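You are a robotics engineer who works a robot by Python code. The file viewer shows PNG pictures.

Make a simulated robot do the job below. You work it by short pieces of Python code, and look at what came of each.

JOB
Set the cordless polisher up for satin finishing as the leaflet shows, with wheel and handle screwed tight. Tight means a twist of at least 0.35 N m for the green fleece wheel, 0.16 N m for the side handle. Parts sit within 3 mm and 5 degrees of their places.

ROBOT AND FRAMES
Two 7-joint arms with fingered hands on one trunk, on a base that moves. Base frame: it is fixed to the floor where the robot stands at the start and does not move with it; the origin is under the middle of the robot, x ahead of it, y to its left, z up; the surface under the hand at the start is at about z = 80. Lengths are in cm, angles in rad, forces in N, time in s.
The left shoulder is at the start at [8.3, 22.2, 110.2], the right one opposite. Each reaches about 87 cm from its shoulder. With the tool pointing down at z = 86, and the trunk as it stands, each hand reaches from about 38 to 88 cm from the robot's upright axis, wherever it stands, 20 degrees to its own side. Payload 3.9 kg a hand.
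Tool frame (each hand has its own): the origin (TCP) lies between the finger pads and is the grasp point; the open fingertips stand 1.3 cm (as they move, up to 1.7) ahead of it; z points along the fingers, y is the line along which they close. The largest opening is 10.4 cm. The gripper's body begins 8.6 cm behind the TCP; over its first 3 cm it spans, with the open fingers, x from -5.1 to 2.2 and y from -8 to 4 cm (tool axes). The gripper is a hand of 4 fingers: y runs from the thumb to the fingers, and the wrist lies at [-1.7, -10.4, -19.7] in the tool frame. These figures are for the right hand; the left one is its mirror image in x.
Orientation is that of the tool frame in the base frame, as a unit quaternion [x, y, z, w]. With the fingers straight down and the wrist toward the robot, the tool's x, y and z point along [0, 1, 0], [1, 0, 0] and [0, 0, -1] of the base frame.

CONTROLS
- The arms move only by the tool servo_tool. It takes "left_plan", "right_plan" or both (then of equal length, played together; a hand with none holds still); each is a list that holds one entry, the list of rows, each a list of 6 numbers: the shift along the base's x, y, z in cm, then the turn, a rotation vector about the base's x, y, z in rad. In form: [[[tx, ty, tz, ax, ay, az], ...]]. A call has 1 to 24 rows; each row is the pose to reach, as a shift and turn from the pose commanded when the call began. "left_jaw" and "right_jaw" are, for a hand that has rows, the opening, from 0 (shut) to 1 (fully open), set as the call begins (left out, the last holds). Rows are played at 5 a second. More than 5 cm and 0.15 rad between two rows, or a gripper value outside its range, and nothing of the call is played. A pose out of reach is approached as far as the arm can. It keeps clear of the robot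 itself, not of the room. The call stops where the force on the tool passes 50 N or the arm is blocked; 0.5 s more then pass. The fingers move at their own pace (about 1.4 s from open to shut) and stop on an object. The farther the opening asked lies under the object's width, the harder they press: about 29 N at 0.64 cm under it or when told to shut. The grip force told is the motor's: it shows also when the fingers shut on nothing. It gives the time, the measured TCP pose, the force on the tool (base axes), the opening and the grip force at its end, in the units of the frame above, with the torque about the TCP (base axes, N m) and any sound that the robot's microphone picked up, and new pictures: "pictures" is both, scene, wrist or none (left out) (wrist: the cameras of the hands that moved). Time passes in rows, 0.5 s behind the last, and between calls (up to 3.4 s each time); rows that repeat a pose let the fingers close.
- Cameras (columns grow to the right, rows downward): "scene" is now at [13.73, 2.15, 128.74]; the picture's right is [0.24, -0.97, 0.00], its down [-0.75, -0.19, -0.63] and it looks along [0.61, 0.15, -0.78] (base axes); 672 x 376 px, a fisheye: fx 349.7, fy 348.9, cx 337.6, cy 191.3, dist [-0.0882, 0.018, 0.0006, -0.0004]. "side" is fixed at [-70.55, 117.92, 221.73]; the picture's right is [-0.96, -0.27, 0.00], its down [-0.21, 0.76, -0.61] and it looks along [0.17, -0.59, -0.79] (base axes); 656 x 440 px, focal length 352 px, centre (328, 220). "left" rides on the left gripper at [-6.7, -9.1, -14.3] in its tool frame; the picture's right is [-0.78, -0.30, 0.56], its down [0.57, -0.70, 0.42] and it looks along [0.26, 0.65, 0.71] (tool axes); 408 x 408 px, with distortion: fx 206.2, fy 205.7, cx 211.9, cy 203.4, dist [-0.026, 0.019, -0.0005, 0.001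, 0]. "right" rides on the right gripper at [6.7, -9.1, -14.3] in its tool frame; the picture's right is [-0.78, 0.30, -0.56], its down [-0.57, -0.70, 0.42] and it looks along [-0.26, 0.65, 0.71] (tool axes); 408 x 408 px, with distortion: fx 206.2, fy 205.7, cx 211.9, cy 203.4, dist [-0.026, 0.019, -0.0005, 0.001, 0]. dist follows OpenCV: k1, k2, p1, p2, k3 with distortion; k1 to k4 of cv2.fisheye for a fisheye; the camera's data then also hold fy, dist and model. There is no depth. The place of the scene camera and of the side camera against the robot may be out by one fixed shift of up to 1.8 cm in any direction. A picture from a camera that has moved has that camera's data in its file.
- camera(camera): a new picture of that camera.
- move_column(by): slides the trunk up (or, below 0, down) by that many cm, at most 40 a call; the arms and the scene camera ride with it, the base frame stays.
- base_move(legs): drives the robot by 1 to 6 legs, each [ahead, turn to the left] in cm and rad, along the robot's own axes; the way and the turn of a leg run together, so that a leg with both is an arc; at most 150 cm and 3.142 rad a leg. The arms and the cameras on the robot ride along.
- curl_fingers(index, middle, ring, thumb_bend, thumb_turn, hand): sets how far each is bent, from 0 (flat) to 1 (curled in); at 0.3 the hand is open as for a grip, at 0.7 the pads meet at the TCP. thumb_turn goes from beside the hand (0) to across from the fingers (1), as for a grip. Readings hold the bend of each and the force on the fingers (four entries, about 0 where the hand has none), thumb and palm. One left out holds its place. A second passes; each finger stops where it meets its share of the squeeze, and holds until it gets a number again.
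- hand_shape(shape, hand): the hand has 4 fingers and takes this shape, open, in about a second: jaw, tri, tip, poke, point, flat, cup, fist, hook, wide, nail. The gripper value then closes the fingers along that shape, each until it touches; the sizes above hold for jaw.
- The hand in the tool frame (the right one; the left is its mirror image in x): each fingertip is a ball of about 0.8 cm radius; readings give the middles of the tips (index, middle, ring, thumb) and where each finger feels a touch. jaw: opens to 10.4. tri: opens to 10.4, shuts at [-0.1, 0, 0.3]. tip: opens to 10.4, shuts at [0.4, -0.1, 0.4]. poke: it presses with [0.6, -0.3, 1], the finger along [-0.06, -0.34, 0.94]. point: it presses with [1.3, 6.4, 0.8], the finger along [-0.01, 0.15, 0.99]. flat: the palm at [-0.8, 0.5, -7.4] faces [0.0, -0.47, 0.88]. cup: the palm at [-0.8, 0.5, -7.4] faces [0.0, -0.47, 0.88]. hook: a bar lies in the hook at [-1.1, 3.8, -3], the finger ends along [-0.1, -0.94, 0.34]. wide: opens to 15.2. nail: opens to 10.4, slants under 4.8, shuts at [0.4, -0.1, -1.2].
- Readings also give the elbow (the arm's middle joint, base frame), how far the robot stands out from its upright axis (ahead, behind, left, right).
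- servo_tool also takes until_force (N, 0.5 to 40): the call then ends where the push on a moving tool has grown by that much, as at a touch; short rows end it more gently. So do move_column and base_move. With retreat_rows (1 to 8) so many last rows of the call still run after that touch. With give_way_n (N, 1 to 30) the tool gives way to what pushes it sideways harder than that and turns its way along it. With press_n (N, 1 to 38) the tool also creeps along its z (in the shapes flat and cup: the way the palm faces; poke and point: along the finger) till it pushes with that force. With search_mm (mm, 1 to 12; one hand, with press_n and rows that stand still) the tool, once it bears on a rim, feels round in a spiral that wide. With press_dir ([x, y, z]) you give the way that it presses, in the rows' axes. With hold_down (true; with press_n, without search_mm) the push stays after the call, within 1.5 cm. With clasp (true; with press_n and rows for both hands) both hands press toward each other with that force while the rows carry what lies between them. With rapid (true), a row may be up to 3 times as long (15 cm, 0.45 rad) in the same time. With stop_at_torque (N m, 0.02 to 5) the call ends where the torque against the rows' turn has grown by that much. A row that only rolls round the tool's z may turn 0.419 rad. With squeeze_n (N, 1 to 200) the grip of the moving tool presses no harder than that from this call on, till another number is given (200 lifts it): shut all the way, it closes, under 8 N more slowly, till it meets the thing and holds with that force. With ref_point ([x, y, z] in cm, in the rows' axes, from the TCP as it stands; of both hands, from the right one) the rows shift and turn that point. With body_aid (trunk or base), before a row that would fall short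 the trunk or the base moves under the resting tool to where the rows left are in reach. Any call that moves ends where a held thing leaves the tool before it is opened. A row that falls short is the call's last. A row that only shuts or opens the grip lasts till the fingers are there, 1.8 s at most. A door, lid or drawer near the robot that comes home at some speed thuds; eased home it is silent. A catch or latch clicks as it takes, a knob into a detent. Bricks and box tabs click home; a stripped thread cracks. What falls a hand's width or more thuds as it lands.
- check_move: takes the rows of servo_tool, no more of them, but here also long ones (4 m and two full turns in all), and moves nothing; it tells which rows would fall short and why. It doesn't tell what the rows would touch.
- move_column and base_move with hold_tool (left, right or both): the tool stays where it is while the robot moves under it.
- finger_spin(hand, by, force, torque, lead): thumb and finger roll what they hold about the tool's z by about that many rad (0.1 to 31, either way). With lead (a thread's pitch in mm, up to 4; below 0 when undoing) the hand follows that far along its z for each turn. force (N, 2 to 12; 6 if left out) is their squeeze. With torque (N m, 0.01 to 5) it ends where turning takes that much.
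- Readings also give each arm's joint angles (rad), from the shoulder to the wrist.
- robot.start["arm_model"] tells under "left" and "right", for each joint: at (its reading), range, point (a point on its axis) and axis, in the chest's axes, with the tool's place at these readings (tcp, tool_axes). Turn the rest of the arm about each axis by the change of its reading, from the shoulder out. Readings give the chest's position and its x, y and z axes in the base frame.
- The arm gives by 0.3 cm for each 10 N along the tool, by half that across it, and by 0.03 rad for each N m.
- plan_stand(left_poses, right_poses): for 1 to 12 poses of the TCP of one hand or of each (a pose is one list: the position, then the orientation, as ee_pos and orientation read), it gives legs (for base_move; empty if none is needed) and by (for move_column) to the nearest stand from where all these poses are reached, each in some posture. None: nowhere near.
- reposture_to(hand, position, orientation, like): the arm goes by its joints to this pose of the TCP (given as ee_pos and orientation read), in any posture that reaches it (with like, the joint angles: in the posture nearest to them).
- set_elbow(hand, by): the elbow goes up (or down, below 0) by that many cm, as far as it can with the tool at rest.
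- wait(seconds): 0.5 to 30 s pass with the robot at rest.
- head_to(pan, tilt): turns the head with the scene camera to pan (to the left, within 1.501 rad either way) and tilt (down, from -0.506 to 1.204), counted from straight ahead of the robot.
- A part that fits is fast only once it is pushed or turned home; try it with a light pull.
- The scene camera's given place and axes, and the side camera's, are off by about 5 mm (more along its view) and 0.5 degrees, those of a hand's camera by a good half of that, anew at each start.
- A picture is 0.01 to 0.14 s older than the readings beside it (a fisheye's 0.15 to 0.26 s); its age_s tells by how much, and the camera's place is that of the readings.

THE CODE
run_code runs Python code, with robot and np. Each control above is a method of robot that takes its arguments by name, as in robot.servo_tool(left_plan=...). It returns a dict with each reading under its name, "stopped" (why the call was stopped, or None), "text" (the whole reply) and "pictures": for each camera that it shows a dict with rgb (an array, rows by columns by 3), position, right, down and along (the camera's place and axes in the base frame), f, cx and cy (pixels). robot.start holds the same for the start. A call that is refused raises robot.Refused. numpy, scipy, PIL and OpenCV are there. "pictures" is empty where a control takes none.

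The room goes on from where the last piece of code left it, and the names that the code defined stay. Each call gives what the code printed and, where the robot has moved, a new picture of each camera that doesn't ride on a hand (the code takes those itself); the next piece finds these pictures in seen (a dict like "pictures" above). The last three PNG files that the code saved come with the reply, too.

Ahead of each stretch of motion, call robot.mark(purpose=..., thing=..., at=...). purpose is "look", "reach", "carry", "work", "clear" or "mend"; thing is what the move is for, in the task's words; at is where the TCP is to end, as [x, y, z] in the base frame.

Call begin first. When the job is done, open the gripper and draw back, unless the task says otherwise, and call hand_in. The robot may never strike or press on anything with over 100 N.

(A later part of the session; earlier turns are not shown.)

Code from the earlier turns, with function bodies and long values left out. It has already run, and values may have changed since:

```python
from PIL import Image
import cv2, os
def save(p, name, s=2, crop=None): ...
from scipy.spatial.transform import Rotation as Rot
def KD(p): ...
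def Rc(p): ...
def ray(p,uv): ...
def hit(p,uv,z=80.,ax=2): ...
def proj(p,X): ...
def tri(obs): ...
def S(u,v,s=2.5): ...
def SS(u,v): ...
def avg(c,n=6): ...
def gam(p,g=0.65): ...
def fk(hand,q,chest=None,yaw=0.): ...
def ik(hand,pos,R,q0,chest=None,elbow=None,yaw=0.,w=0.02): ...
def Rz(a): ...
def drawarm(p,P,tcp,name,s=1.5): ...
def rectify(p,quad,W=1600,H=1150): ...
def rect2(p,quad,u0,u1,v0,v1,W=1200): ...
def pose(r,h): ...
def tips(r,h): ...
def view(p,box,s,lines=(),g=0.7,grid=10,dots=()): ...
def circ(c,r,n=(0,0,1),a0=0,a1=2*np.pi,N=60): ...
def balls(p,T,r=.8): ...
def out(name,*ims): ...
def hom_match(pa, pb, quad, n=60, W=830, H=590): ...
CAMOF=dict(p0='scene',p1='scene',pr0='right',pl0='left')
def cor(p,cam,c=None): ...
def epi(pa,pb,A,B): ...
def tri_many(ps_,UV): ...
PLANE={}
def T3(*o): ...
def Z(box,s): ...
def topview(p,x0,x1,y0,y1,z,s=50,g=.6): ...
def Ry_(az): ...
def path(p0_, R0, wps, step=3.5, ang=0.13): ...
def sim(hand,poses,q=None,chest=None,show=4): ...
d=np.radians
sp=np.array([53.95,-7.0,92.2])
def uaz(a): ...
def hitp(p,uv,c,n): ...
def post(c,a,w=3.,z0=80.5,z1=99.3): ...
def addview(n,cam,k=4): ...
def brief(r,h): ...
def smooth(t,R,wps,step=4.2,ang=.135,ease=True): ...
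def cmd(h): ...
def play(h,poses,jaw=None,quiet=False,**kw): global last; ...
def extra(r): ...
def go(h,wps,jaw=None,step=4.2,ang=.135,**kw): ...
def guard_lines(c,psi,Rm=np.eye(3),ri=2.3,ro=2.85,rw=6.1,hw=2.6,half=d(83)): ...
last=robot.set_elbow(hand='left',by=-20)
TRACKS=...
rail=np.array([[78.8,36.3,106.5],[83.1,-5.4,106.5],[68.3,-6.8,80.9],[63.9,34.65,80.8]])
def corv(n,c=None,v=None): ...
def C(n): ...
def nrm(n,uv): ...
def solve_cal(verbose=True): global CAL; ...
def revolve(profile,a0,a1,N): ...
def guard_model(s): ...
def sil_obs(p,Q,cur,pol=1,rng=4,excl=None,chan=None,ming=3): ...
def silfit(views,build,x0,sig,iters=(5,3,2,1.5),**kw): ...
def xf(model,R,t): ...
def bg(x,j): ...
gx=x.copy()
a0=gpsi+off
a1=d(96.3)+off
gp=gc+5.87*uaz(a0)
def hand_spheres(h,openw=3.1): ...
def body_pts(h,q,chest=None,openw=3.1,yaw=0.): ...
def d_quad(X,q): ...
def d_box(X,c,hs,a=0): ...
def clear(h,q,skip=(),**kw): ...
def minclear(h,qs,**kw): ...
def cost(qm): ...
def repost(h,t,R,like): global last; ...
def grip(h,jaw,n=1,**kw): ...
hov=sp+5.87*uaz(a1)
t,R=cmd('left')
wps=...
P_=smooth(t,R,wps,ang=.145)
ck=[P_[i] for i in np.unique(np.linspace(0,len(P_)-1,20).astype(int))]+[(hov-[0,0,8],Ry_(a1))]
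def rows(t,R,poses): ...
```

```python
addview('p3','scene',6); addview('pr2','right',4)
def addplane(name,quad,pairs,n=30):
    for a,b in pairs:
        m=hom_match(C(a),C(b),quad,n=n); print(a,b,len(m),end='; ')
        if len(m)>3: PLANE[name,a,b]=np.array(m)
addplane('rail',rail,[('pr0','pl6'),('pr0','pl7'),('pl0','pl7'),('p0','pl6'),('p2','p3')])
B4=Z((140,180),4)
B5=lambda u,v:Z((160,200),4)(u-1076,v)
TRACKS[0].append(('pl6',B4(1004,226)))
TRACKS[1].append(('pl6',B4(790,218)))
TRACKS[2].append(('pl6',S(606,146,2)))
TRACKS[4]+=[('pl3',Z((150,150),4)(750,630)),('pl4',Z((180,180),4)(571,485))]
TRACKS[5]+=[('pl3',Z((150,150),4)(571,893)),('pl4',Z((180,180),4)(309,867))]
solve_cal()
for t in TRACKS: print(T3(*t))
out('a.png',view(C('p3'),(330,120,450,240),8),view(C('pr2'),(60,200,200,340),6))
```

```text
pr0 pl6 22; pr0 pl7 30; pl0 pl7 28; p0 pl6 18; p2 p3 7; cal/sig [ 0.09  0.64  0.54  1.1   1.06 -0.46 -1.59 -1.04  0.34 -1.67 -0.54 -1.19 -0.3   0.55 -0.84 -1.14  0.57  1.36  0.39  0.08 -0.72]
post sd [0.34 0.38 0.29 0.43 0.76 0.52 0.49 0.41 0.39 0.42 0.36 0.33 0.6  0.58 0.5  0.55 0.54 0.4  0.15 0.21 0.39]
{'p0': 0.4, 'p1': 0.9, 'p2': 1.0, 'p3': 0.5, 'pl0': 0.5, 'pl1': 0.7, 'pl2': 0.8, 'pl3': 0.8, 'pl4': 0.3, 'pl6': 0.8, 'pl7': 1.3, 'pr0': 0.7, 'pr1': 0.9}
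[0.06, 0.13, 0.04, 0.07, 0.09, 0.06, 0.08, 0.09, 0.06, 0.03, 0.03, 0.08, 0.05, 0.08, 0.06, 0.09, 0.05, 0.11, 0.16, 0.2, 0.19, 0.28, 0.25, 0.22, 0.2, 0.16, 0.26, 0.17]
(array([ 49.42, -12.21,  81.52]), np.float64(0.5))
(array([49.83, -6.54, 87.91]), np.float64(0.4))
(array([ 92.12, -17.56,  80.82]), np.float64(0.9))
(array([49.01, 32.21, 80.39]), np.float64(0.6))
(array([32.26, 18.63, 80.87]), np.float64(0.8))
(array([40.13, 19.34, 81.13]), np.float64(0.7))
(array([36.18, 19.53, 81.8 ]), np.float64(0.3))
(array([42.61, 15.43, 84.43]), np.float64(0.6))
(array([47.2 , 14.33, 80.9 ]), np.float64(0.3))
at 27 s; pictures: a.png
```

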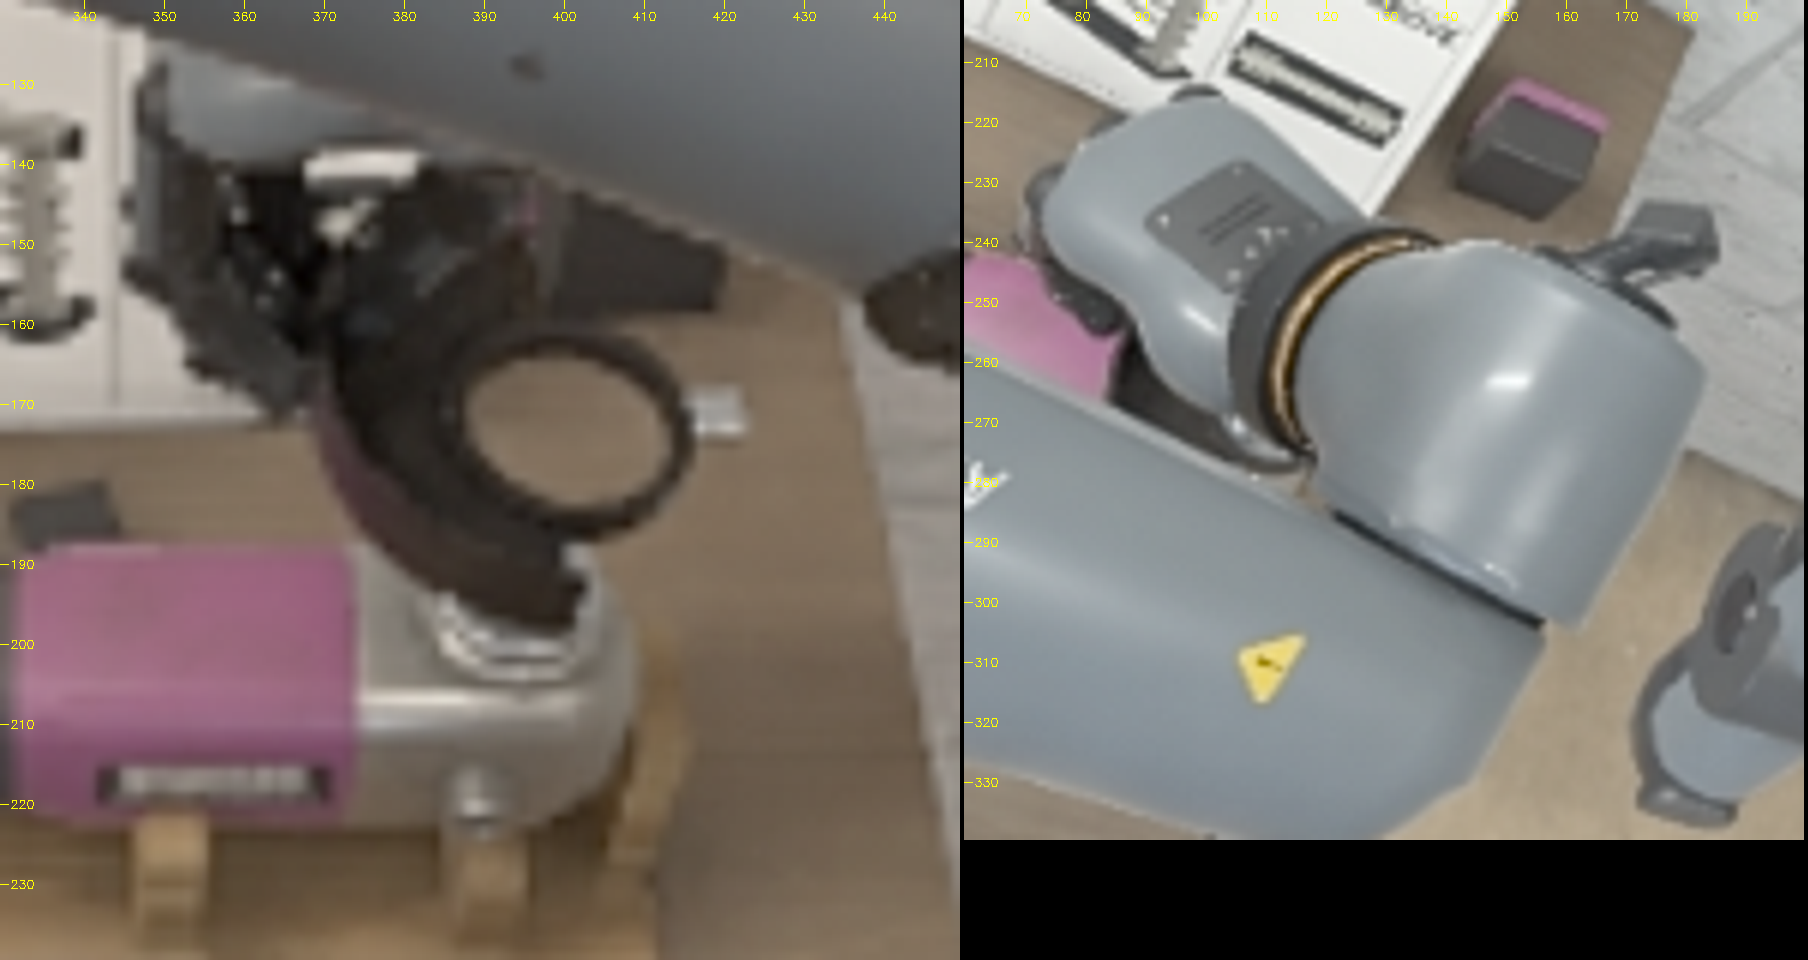

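```python
np.set_printoptions(precision=3)
vs=[C(n) for n in ['pl2','pl3','pl4','p0','p1','p2']]
def bg(x,j): return xf(guard_model(x[4:]),Rz(x[3]),x[:3])
exs=[lambda uv,P:uv[0]<241 and uv[1]<292,lambda uv,P:uv[0]<242 and uv[1]<298,lambda uv,P:uv[0]<222 and uv[1]<298,None,None,None]
gx,O=silfit(vs,bg,gx,[.5,.5,.3,.1,.2,.2,.3,.3,.5,.1,.4],iters=(2,1.5),excls=exs); print(gx); GS=gx[4:].copy(); GM=guard_model(GS)
t7,R7=pose(last,'left')
c0=np.array([53.95,-7.2,97.8])
def bh(x,j): return xf(GM,Rot.from_rotvec([x[3],x[4],0]).as_matrix()@Rz(x[5]),x[:3])
exs=[lambda uv,P:(uv[0]<228 and uv[1]<284) or (uv[0]>284 and uv[1]>335) or (262<uv[0]<303 and 290<uv[1]<340),lambda uv,P:uv[1]<161 or (uv[0]<373 and uv[1]<172) or (uv[0]>413 and 166<uv[1]<176)]
xh,O=silfit([C('pl7'),C('p3')],bh,[*c0,0,0,d(96.3)],[.6,.6,.6,.1,.1,.1],iters=(5,3,2,1.5),excls=exs); print(xh,np.degrees(xh[3:]))
out('a.png',view(C('pl7'),(160,210,330,390),5,bh(xh,0)[1]),view(C('p3'),(355,135,435,215),10,bh(xh,0)[1]))
def spl(c,rf=2.05,rc=2.25,dz=.9): 
    return [circ(c,rf),circ(c-[0,0,dz],rc),circ(c+[0,0,1.7],.68),circ(c,.7)]
out('b.png',view(C('pl6'),(295,160,355,220),8,spl(sp)),view(C('pr0'),(100,220,160,280),8,spl(sp)),view(C('p0'),(428,130,478,180),9,spl(sp)),view(C('p2'),(375,175,415,215),10,spl(sp)))
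```

```text
n [166, 152, 128, 177, 192, 194] med res 0.29
[36.498 15.942 81.045 -1.484  2.402  2.94   0.786  6.001  3.545  1.399  0.591]
n [106, 111] med res 0.26
[54.095 -7.302 97.893  0.017 -0.03   1.742] [ 0.98  -1.696 99.815]
at 27 s; pictures: a.png, b.png
```

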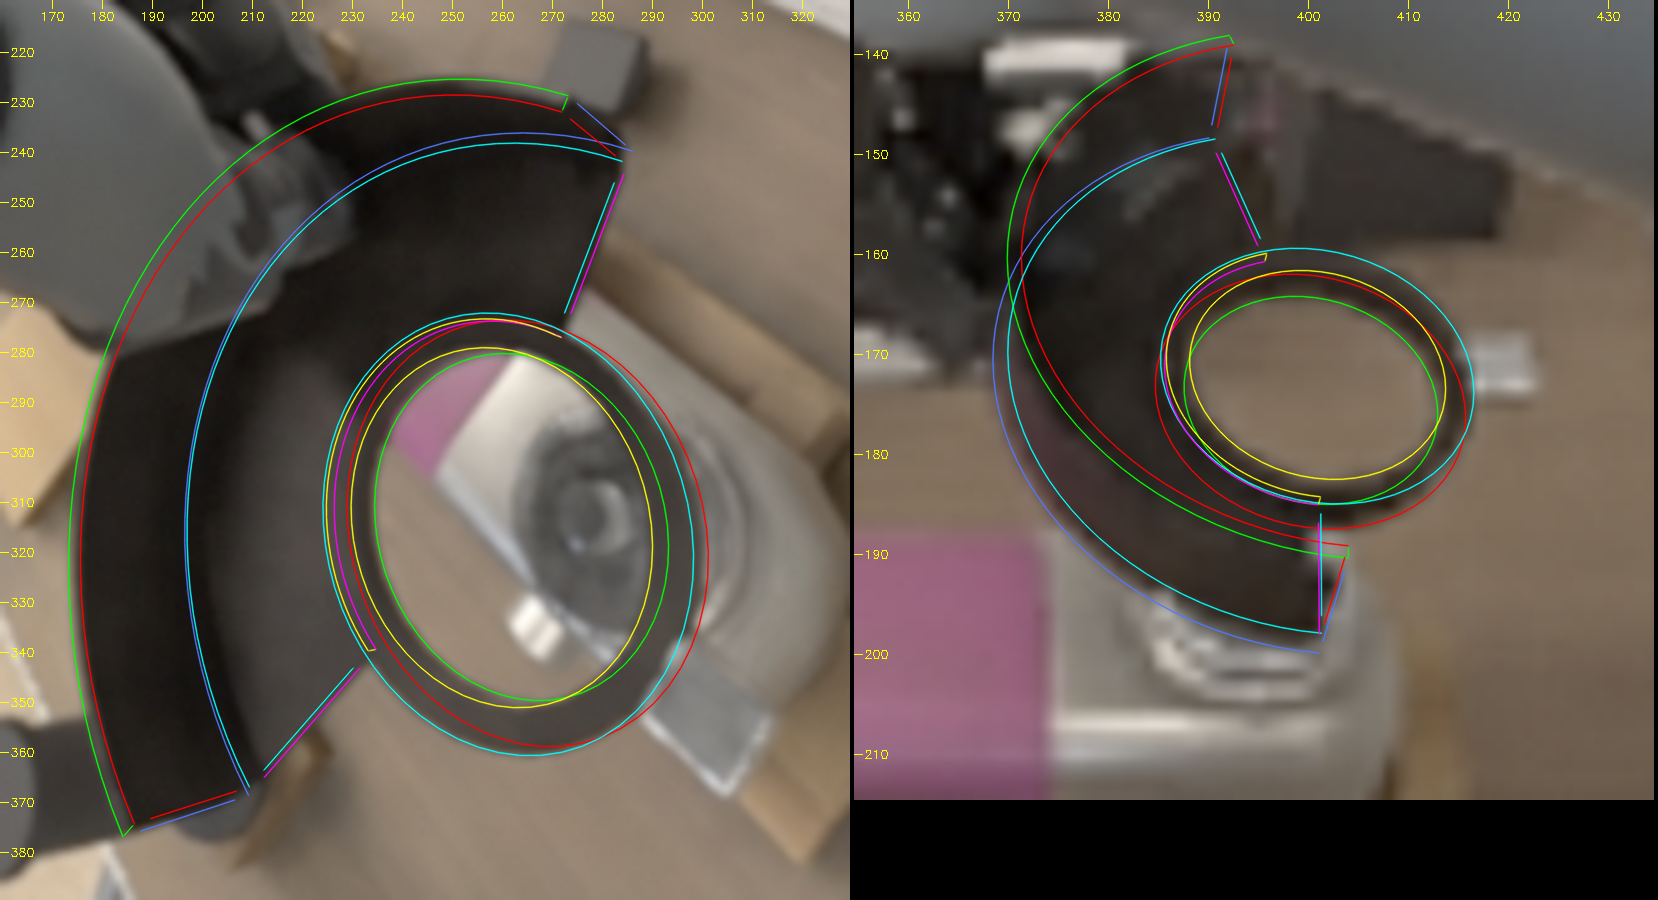

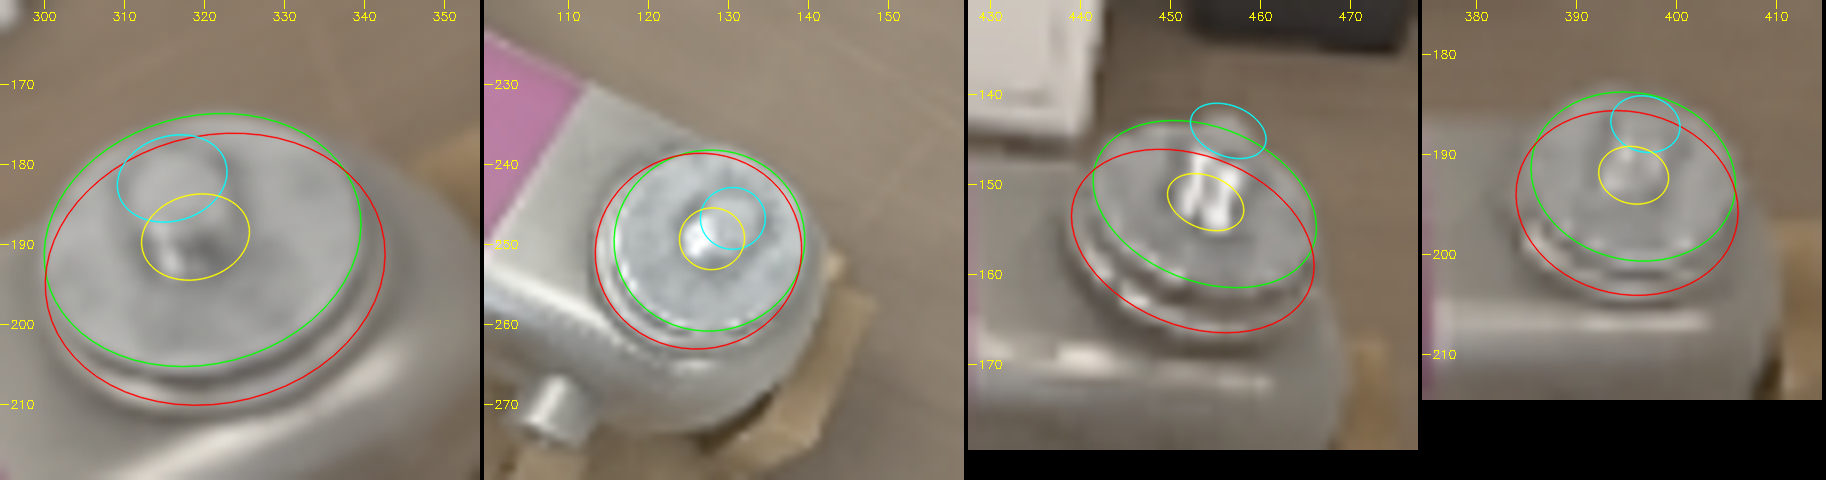

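```python
print(T3(('pl6',(316,181.3)),('pr0',(130.8,246.3)),('p0',(455.8,144.5)),('pl7',(277.5,312.3))))
def tv(p,c,az,L,Wd,z,s=40,g=.7):
    # top view in the polisher's frame: a along the axis (to the left), b across (up = far)
    ua=uaz(az); ub=uaz(az-np.pi/2)
    Bv,Av=np.meshgrid(np.arange(Wd[1],Wd[0],-1/s),np.arange(L[1],L[0],-1/s),indexing='ij')
    X=np.array([c[0],c[1],z])+Av[...,None]*ua+Bv[...,None]*ub
    uv=proj(p,X.reshape(-1,3)).reshape(*Av.shape,2).astype(np.float32)
    im=cv2.remap(gam(p,g),uv[...,0],uv[...,1],cv2.INTER_CUBIC)
    for b in range(int(np.ceil(Wd[0])),int(Wd[1])+1):
        r=int(round((Wd[1]-b)*s)); cv2.putText(im,str(b),(2,r+4),0,.4,(255,255,0),1)
        for a in range(int(np.ceil(L[0])),int(L[1])+1): cv2.circle(im,(int(round((L[1]-a)*s)),r),1,(0,255,0),-1)
    for a in range(int(np.ceil(L[0])),int(L[1])+1): cv2.putText(im,str(a),(int((L[1]-a)*s)-7,12),0,.4,(255,255,0),1)
    return im
paz=d(96.3)
Image.fromarray(np.vstack([tv(C(n),sp,paz,(-5,25),(-5,4.5),90.4) for n in ['p2','pr0','pr1','p0']])).save('a.png')
out('b.png',view(C('pl7'),(245,280,325,350),12,spl(sp)))
```

```text
(array([54.14 , -7.025, 93.618]), np.float64(0.7))
at 27 s; pictures: a.png, b.png
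```

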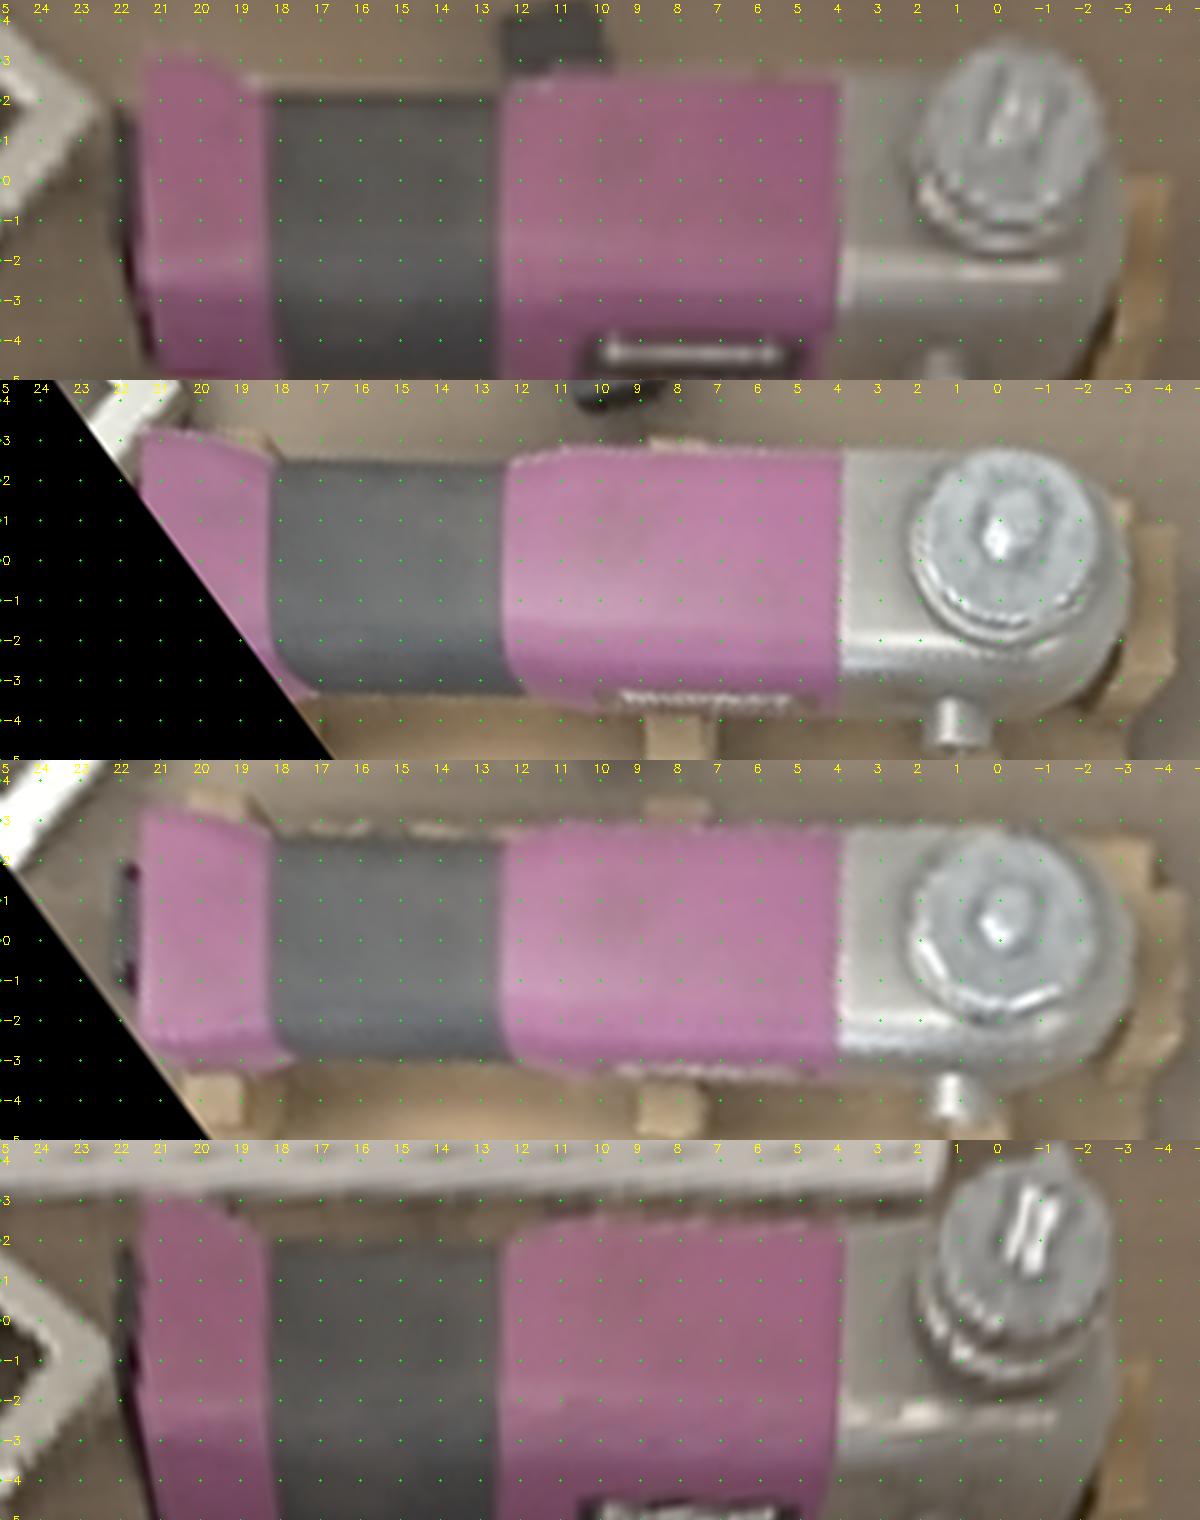

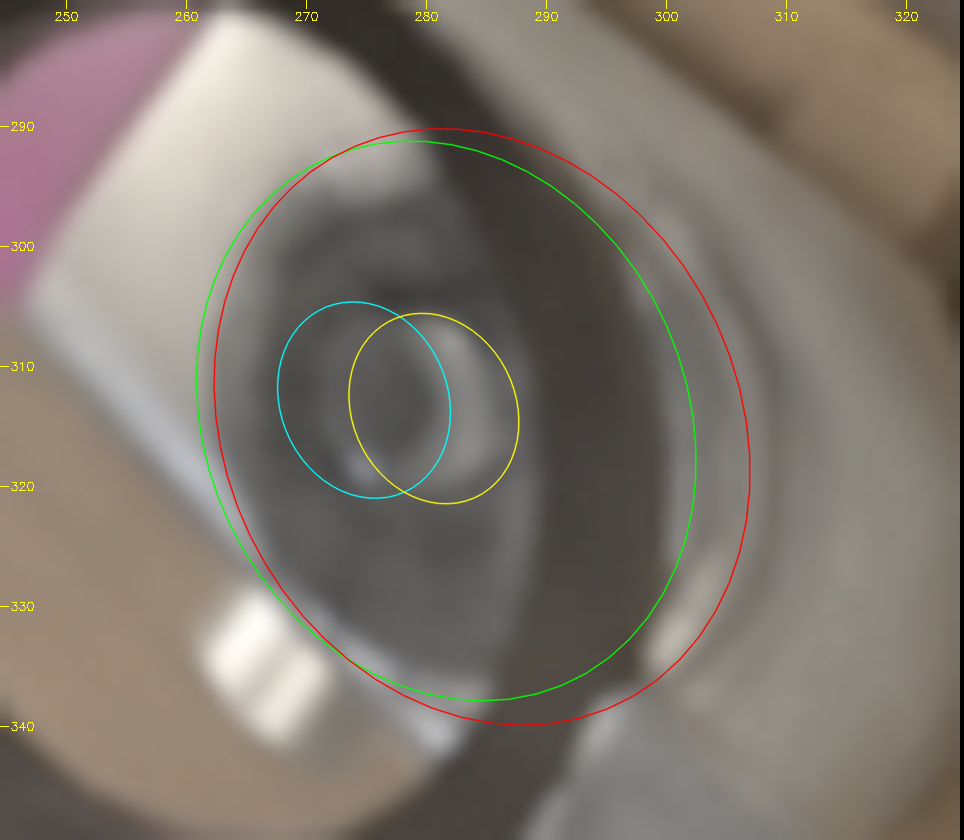

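```python
sp=np.array([54.02,-7.02,92.15])
def gR(x): return Rot.from_rotvec([x[3],x[4],0]).as_matrix()@Rz(x[5])
def hand_for(obj_t,obj_R,goal_t,goal_R,h):
    t,R=pose(last,h); D=goal_R@obj_R.T
    return goal_t+D@(t-obj_t),D@R
tt,RR=hand_for(xh[:3],gR(xh),np.array([sp[0],sp[1],92.9]),Rz(paz),'left'); print(tt)
t,R=cmd('left'); tm,Rm=pose(last,'left'); print(t-tm)
go('left',[(tt+[0,0,2.5],RR),(tt,RR)],step=2.)
addview('pl8','left');addview('p4','scene',6)
exs=[lambda uv,P:(uv[0]<228 and uv[1]<284) or (uv[0]>284 and uv[1]>335) or np.hypot(P[0]-sp[0],P[1]-sp[1])<2.6,lambda uv,P:uv[1]<180 or (uv[0]<368 and uv[1]<190) or (uv[0]>408 and 184<uv[1]<196)or np.hypot(P[0]-sp[0],P[1]-sp[1])<2.6]
xh,O=silfit([C('pl8'),C('p4')],bh,[sp[0],sp[1],92.9,0,0,paz],[.3,.3,.3,.05,.05,.05],iters=(3,2,1.5),excls=exs); print(xh,np.degrees(xh[3:]))
out('a.png',view(C('pl8'),(160,210,330,390),5,bh(xh,0)[1]),view(C('p4'),(350,150,430,230),10,bh(xh,0)[1]))
out('b.png',view(C('pl8'),(215,265,315,370),9,spl(sp)),view(C('pl8'),(215,265,315,370),9))
```

```text
[56.163 -1.437 95.258]
[0.012 0.2   0.1  ]
stopped None t 28.2
  ee_pos [56.22, -1.49, 95.26]
  orientation [0.192, 0.981, -0.009, -0.01]
  force [0.1, -0.1, -1.0]
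  wrist_torque [-0.01, -0.04, -0.01]
  opening 0.0
  grasp_force 28.9
  finger forces [15.9, 7.4, 1.3, 0.0, 24.7, 0.0]
  joint angles [1.566, 0.286, -1.785, 1.431, 1.351, -1.62, 2.674]
  elbow [37.68, 18.8, 130.06]
  chest [-0.03, -0.02, 129.79]
  >> left joints allow a turn about the tool's z of: [3.84, -0.698]
n [46, 51] med res 0.24
[54.071 -7.153 92.849  0.028 -0.024  1.633] [ 1.63  -1.394 93.555]
at 28 s; pictures: scene, side, a.png, b.png
```

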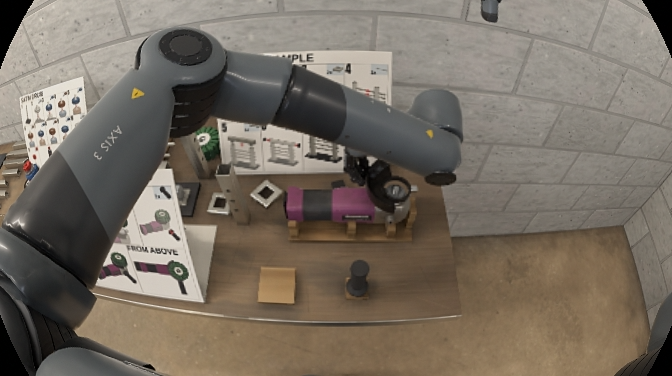

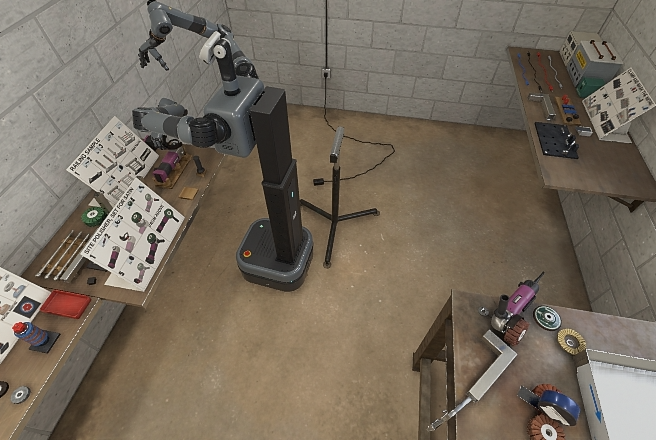

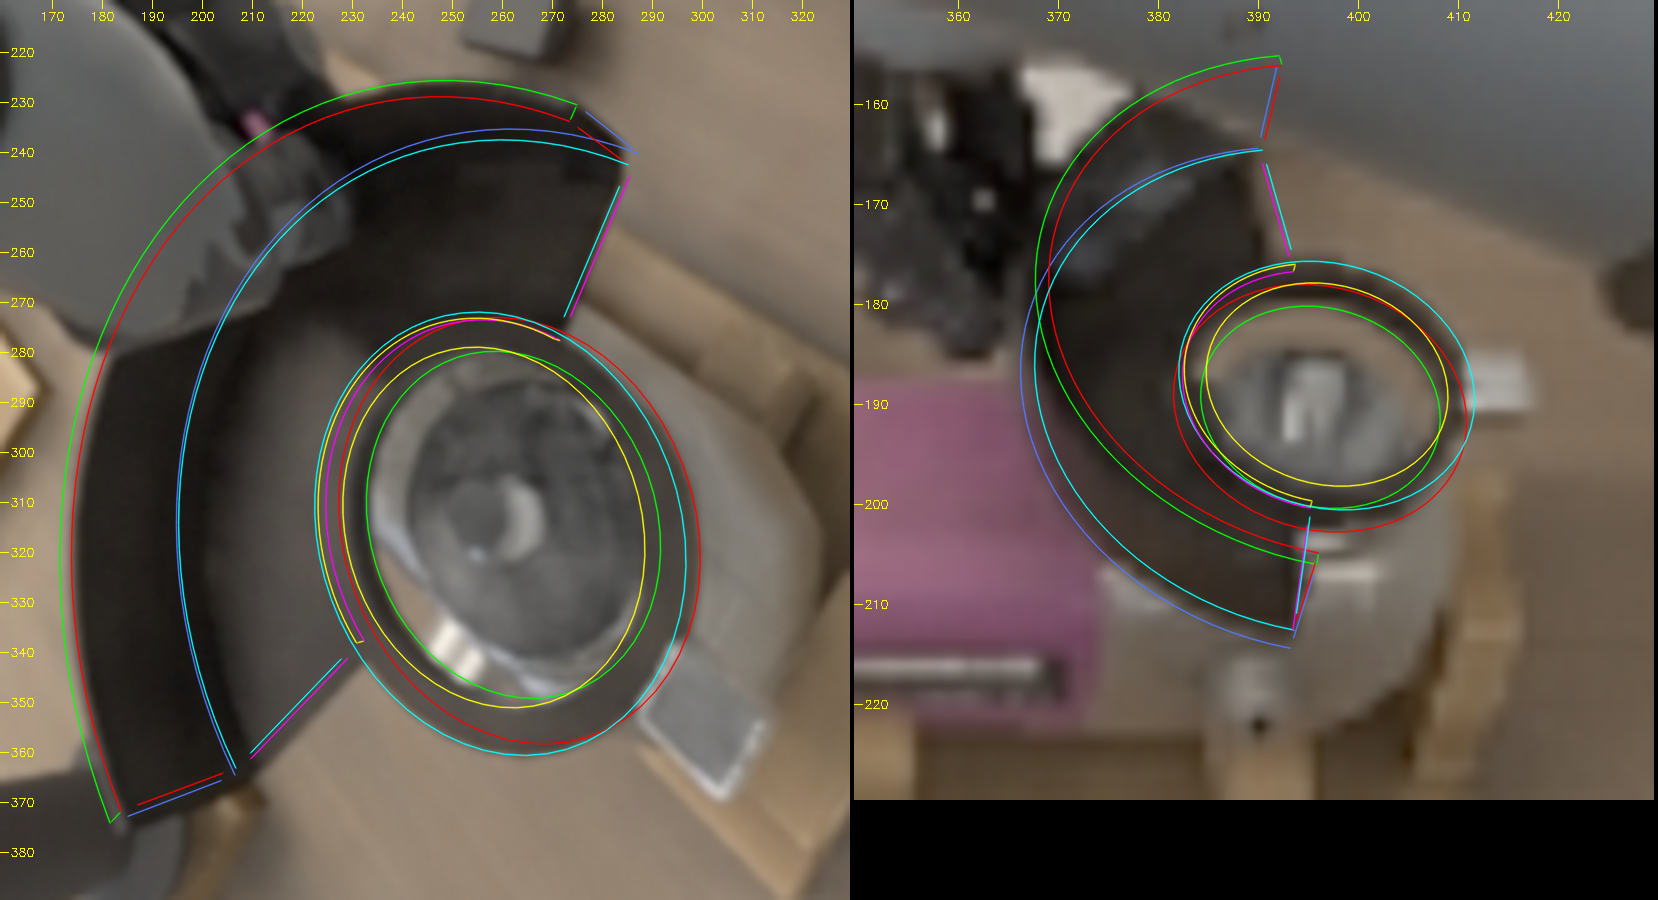

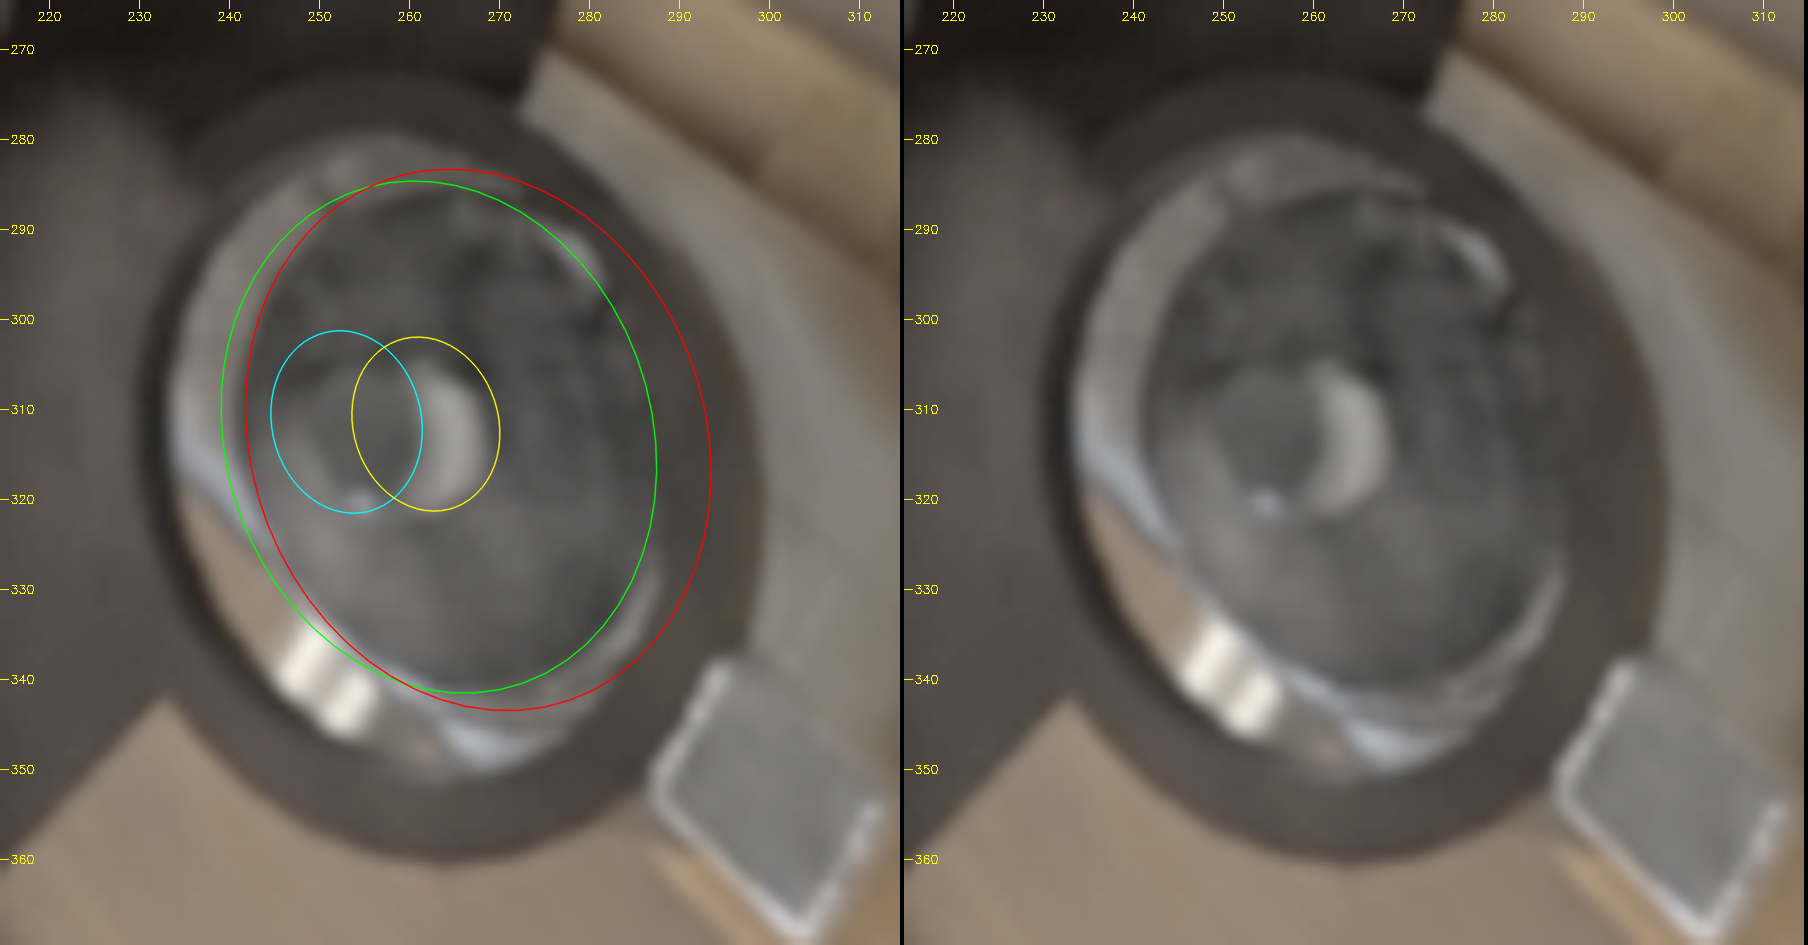

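```python
def toolpose(n):
    # tool pose belonging to a hand-camera view, as corrected for that view
    p=C(n); h=CAMOF[n]; ref=C('pl7') 
    Ra=np.array([ref['right'],ref['down'],ref['along']]).T; Rb=np.array([p['right'],p['down'],p['along']]).T
    D=Rb@Ra.T; return p['position']+D@(t7-ref['position']),D@R7
TP=[toolpose(n) for n in ['pl6','pl7','pl8','pl7','pl8']]
def bk(x,j):
    t,R=TP[j]; D=R@TP[2][1].T
    return xf(GM,D@gR(x),t+D@(x[:3]-TP[2][0]))
eh=lambda uv,P:(uv[0]<228 and uv[1]<284) or (uv[0]>284 and uv[1]>335)
exs=[eh,lambda uv,P:eh(uv,P) or (262<uv[0]<303 and 290<uv[1]<340) or (uv[1]>350 and uv[0]<225),lambda uv,P:eh(uv,P) or (265<uv[0]<303 and 280<uv[1]<340) or (uv[1]>360 and uv[0]<225),
 lambda uv,P:uv[1]<161 or (uv[0]<373 and uv[1]<172) or (uv[0]>413 and 166<uv[1]<176),lambda uv,P:uv[1]<166 or (uv[0]<368 and uv[1]<190) or (uv[0]>408 and 184<uv[1]<196)]
xh,O=silfit([C(n) for n in ['pl6','pl7','pl8','p3','p4']],bk,[sp[0],sp[1],92.9,0,0,paz],[.3,.3,.3,.05,.05,.05],iters=(3,2,1.5),excls=exs); print(xh,np.degrees(xh[3:]))
print(hit(C('pl8'),(255.3,312.6),93.6),hit(C('pl7'),(277.3,312.4),93.6))
print(T3(('pl6',(316,181.3)),('pr0',(130.8,246.3)),('p0',(455.8,144.5)),('pl7',(277.3,312.4)),('pl8',(255.3,312.6))))
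print(T3(('pl6',(316,181.3)),('pl7',(277.3,312.4)),('pl8',(255.3,312.6))))
out('a.png',view(C('pl8'),(160,210,330,390),5,bk(xh,2)[1]),view(C('p4'),(350,150,430,230),10,bk(xh,4)[1]))
```

```text
n [110, 86, 85, 112, 117] med res 0.33
[54.076 -7.204 92.787 -0.016 -0.006  1.659] [-0.906 -0.345 95.042]
[54.012 -7.143 93.6  ] [54.087 -7.071 93.6  ]
(array([54.099, -7.049, 93.653]), np.float64(1.9))
(array([54.089, -7.105, 93.707]), np.float64(1.2))
at 28 s; pictures: a.png
```

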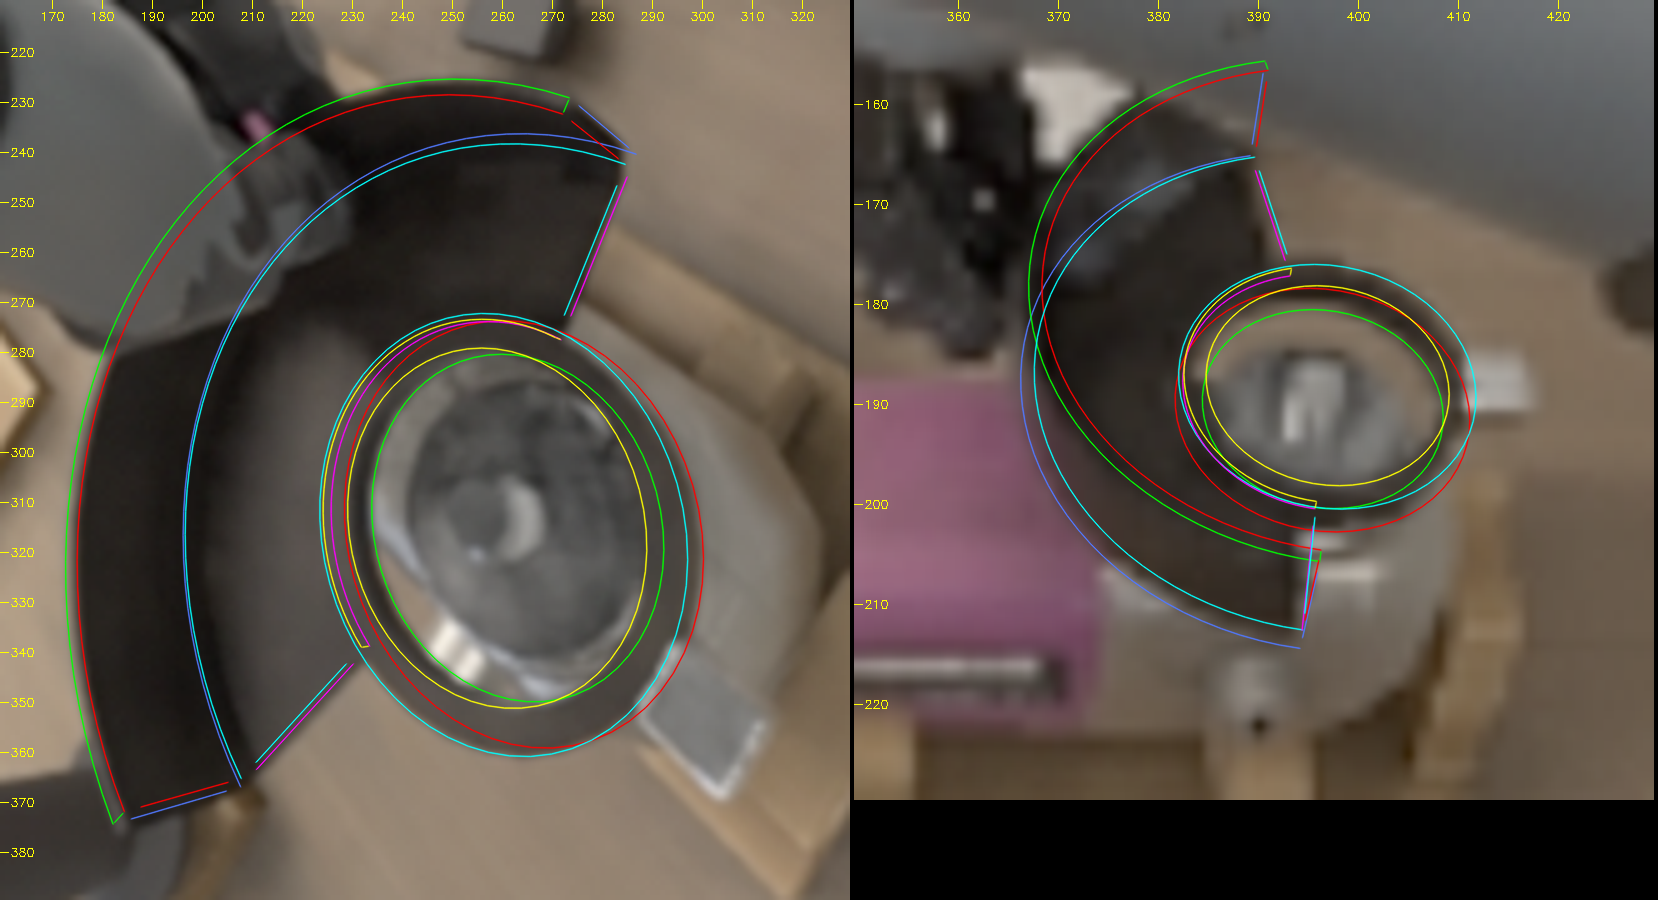

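```python
tt,RR=hand_for(xh[:3],gR([0,0,0,-.008,-.003,d(95.5)]),np.array([54.02,-7.14,92.3]),Rz(paz),'left')
t,R=cmd('left'); tm,Rm=pose(last,'left'); print(t-tm,Rot.from_matrix(R@Rm.T).as_rotvec())
tt=tt+(t-tm); RR=R@Rm.T@RR
play('left',[(tt-[0,0,.3*i],RR) for i in range(9)],until_force=4)
addview('pl9','left');addview('p5','scene',6)
out('a.png',view(C('pl9'),(160,210,330,390),5),view(C('p5'),(350,155,430,235),10))
```

```text
[-0.057  0.053 -0.002] [0.002 0.005 0.002]
stopped None t 30.5
  ee_pos [56.02, -1.22, 92.46]
  orientation [0.184, 0.983, -0.007, -0.014]
  force [-0.1, 2.0, 1.5]
  wrist_torque [0.0, -0.02, 0.0]
  opening 0.0
  grasp_force 29.1
  finger forces [16.2, 7.7, 1.9, 0.1, 25.2, 0.0]
  joint angles [1.515, 0.244, -1.808, 1.365, 1.332, -1.602, 2.674]
  elbow [38.0, 18.07, 128.09]
  chest [-0.03, 0.1, 129.77]
  >> left joints allow a turn about the tool's z of: [3.665, -0.873]
at 30 s; pictures: scene, side, a.png
```

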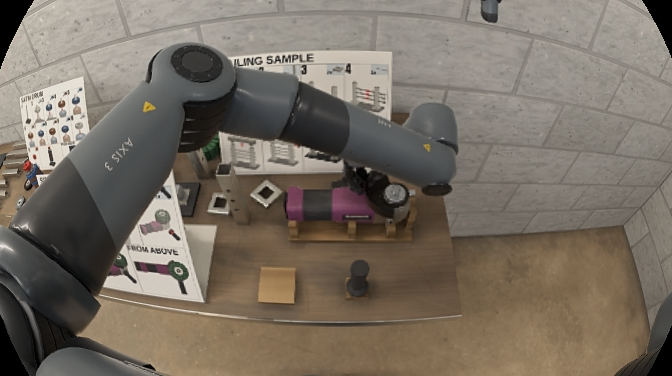

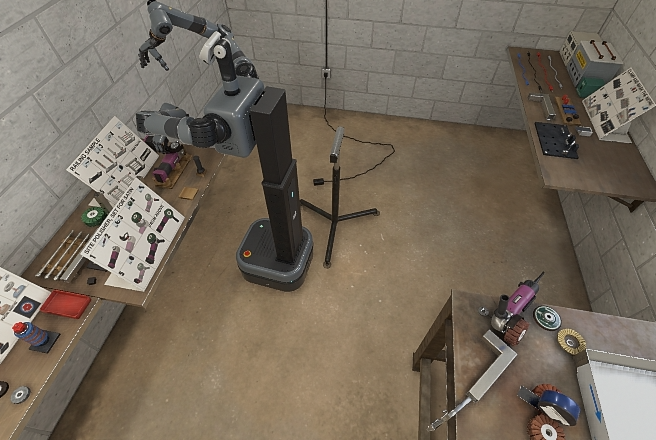

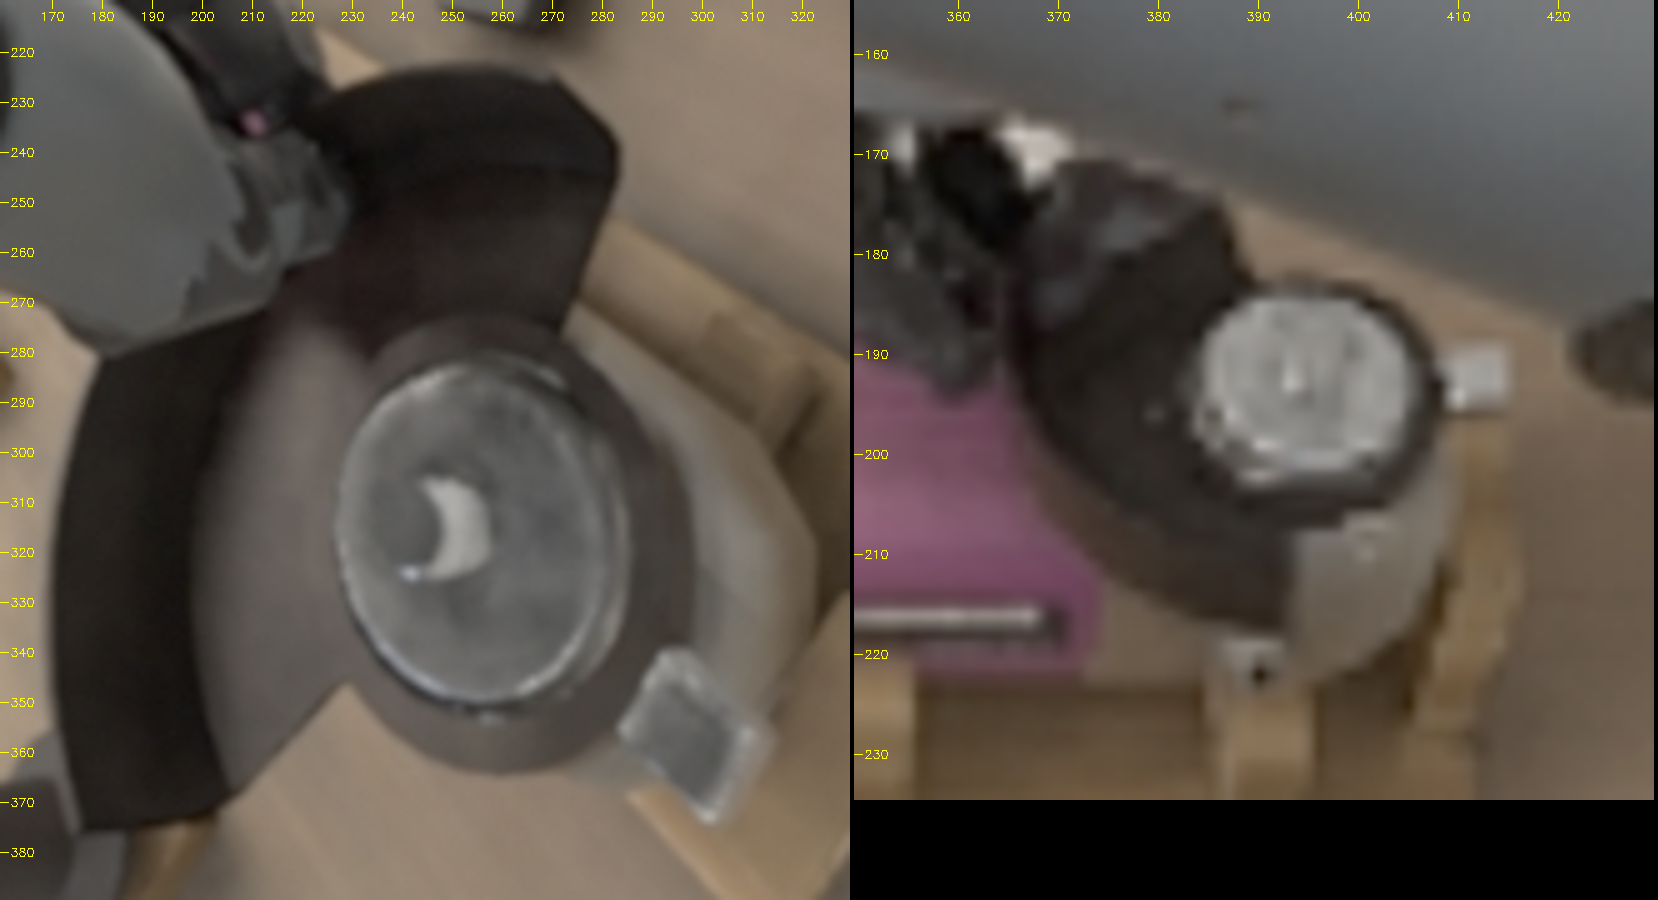

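```python
inr=lambda P:np.hypot(P[0]-sp[0],P[1]-sp[1])<2.65
exs=[lambda uv,P:eh(uv,P) or inr(P) or (uv[1]>360 and uv[0]<215),lambda uv,P:uv[1]<174 or (uv[0]<366 and uv[1]<196) or (uv[0]>406 and 187<uv[1]<198) or inr(P)]
xh,O=silfit([C('pl9'),C('p5')],bh,[sp[0],-7.1,90.4,-.05,0,paz],[.15,.15,.5,.1,.1,.1],iters=(6,4,3,2,1.5),excls=exs,ming=2); print(xh,np.degrees(xh[3:]))
out('a.png',view(C('pl9'),(160,210,330,390),5,bh(xh,0)[1]),view(C('p5'),(350,155,430,235),10,bh(xh,0)[1]))
```

```text
n [65, 76] med res 0.4
[54.146 -7.095 90.806 -0.181  0.049  1.714] [-10.369   2.807  98.203]
at 30 s; pictures: a.png
```

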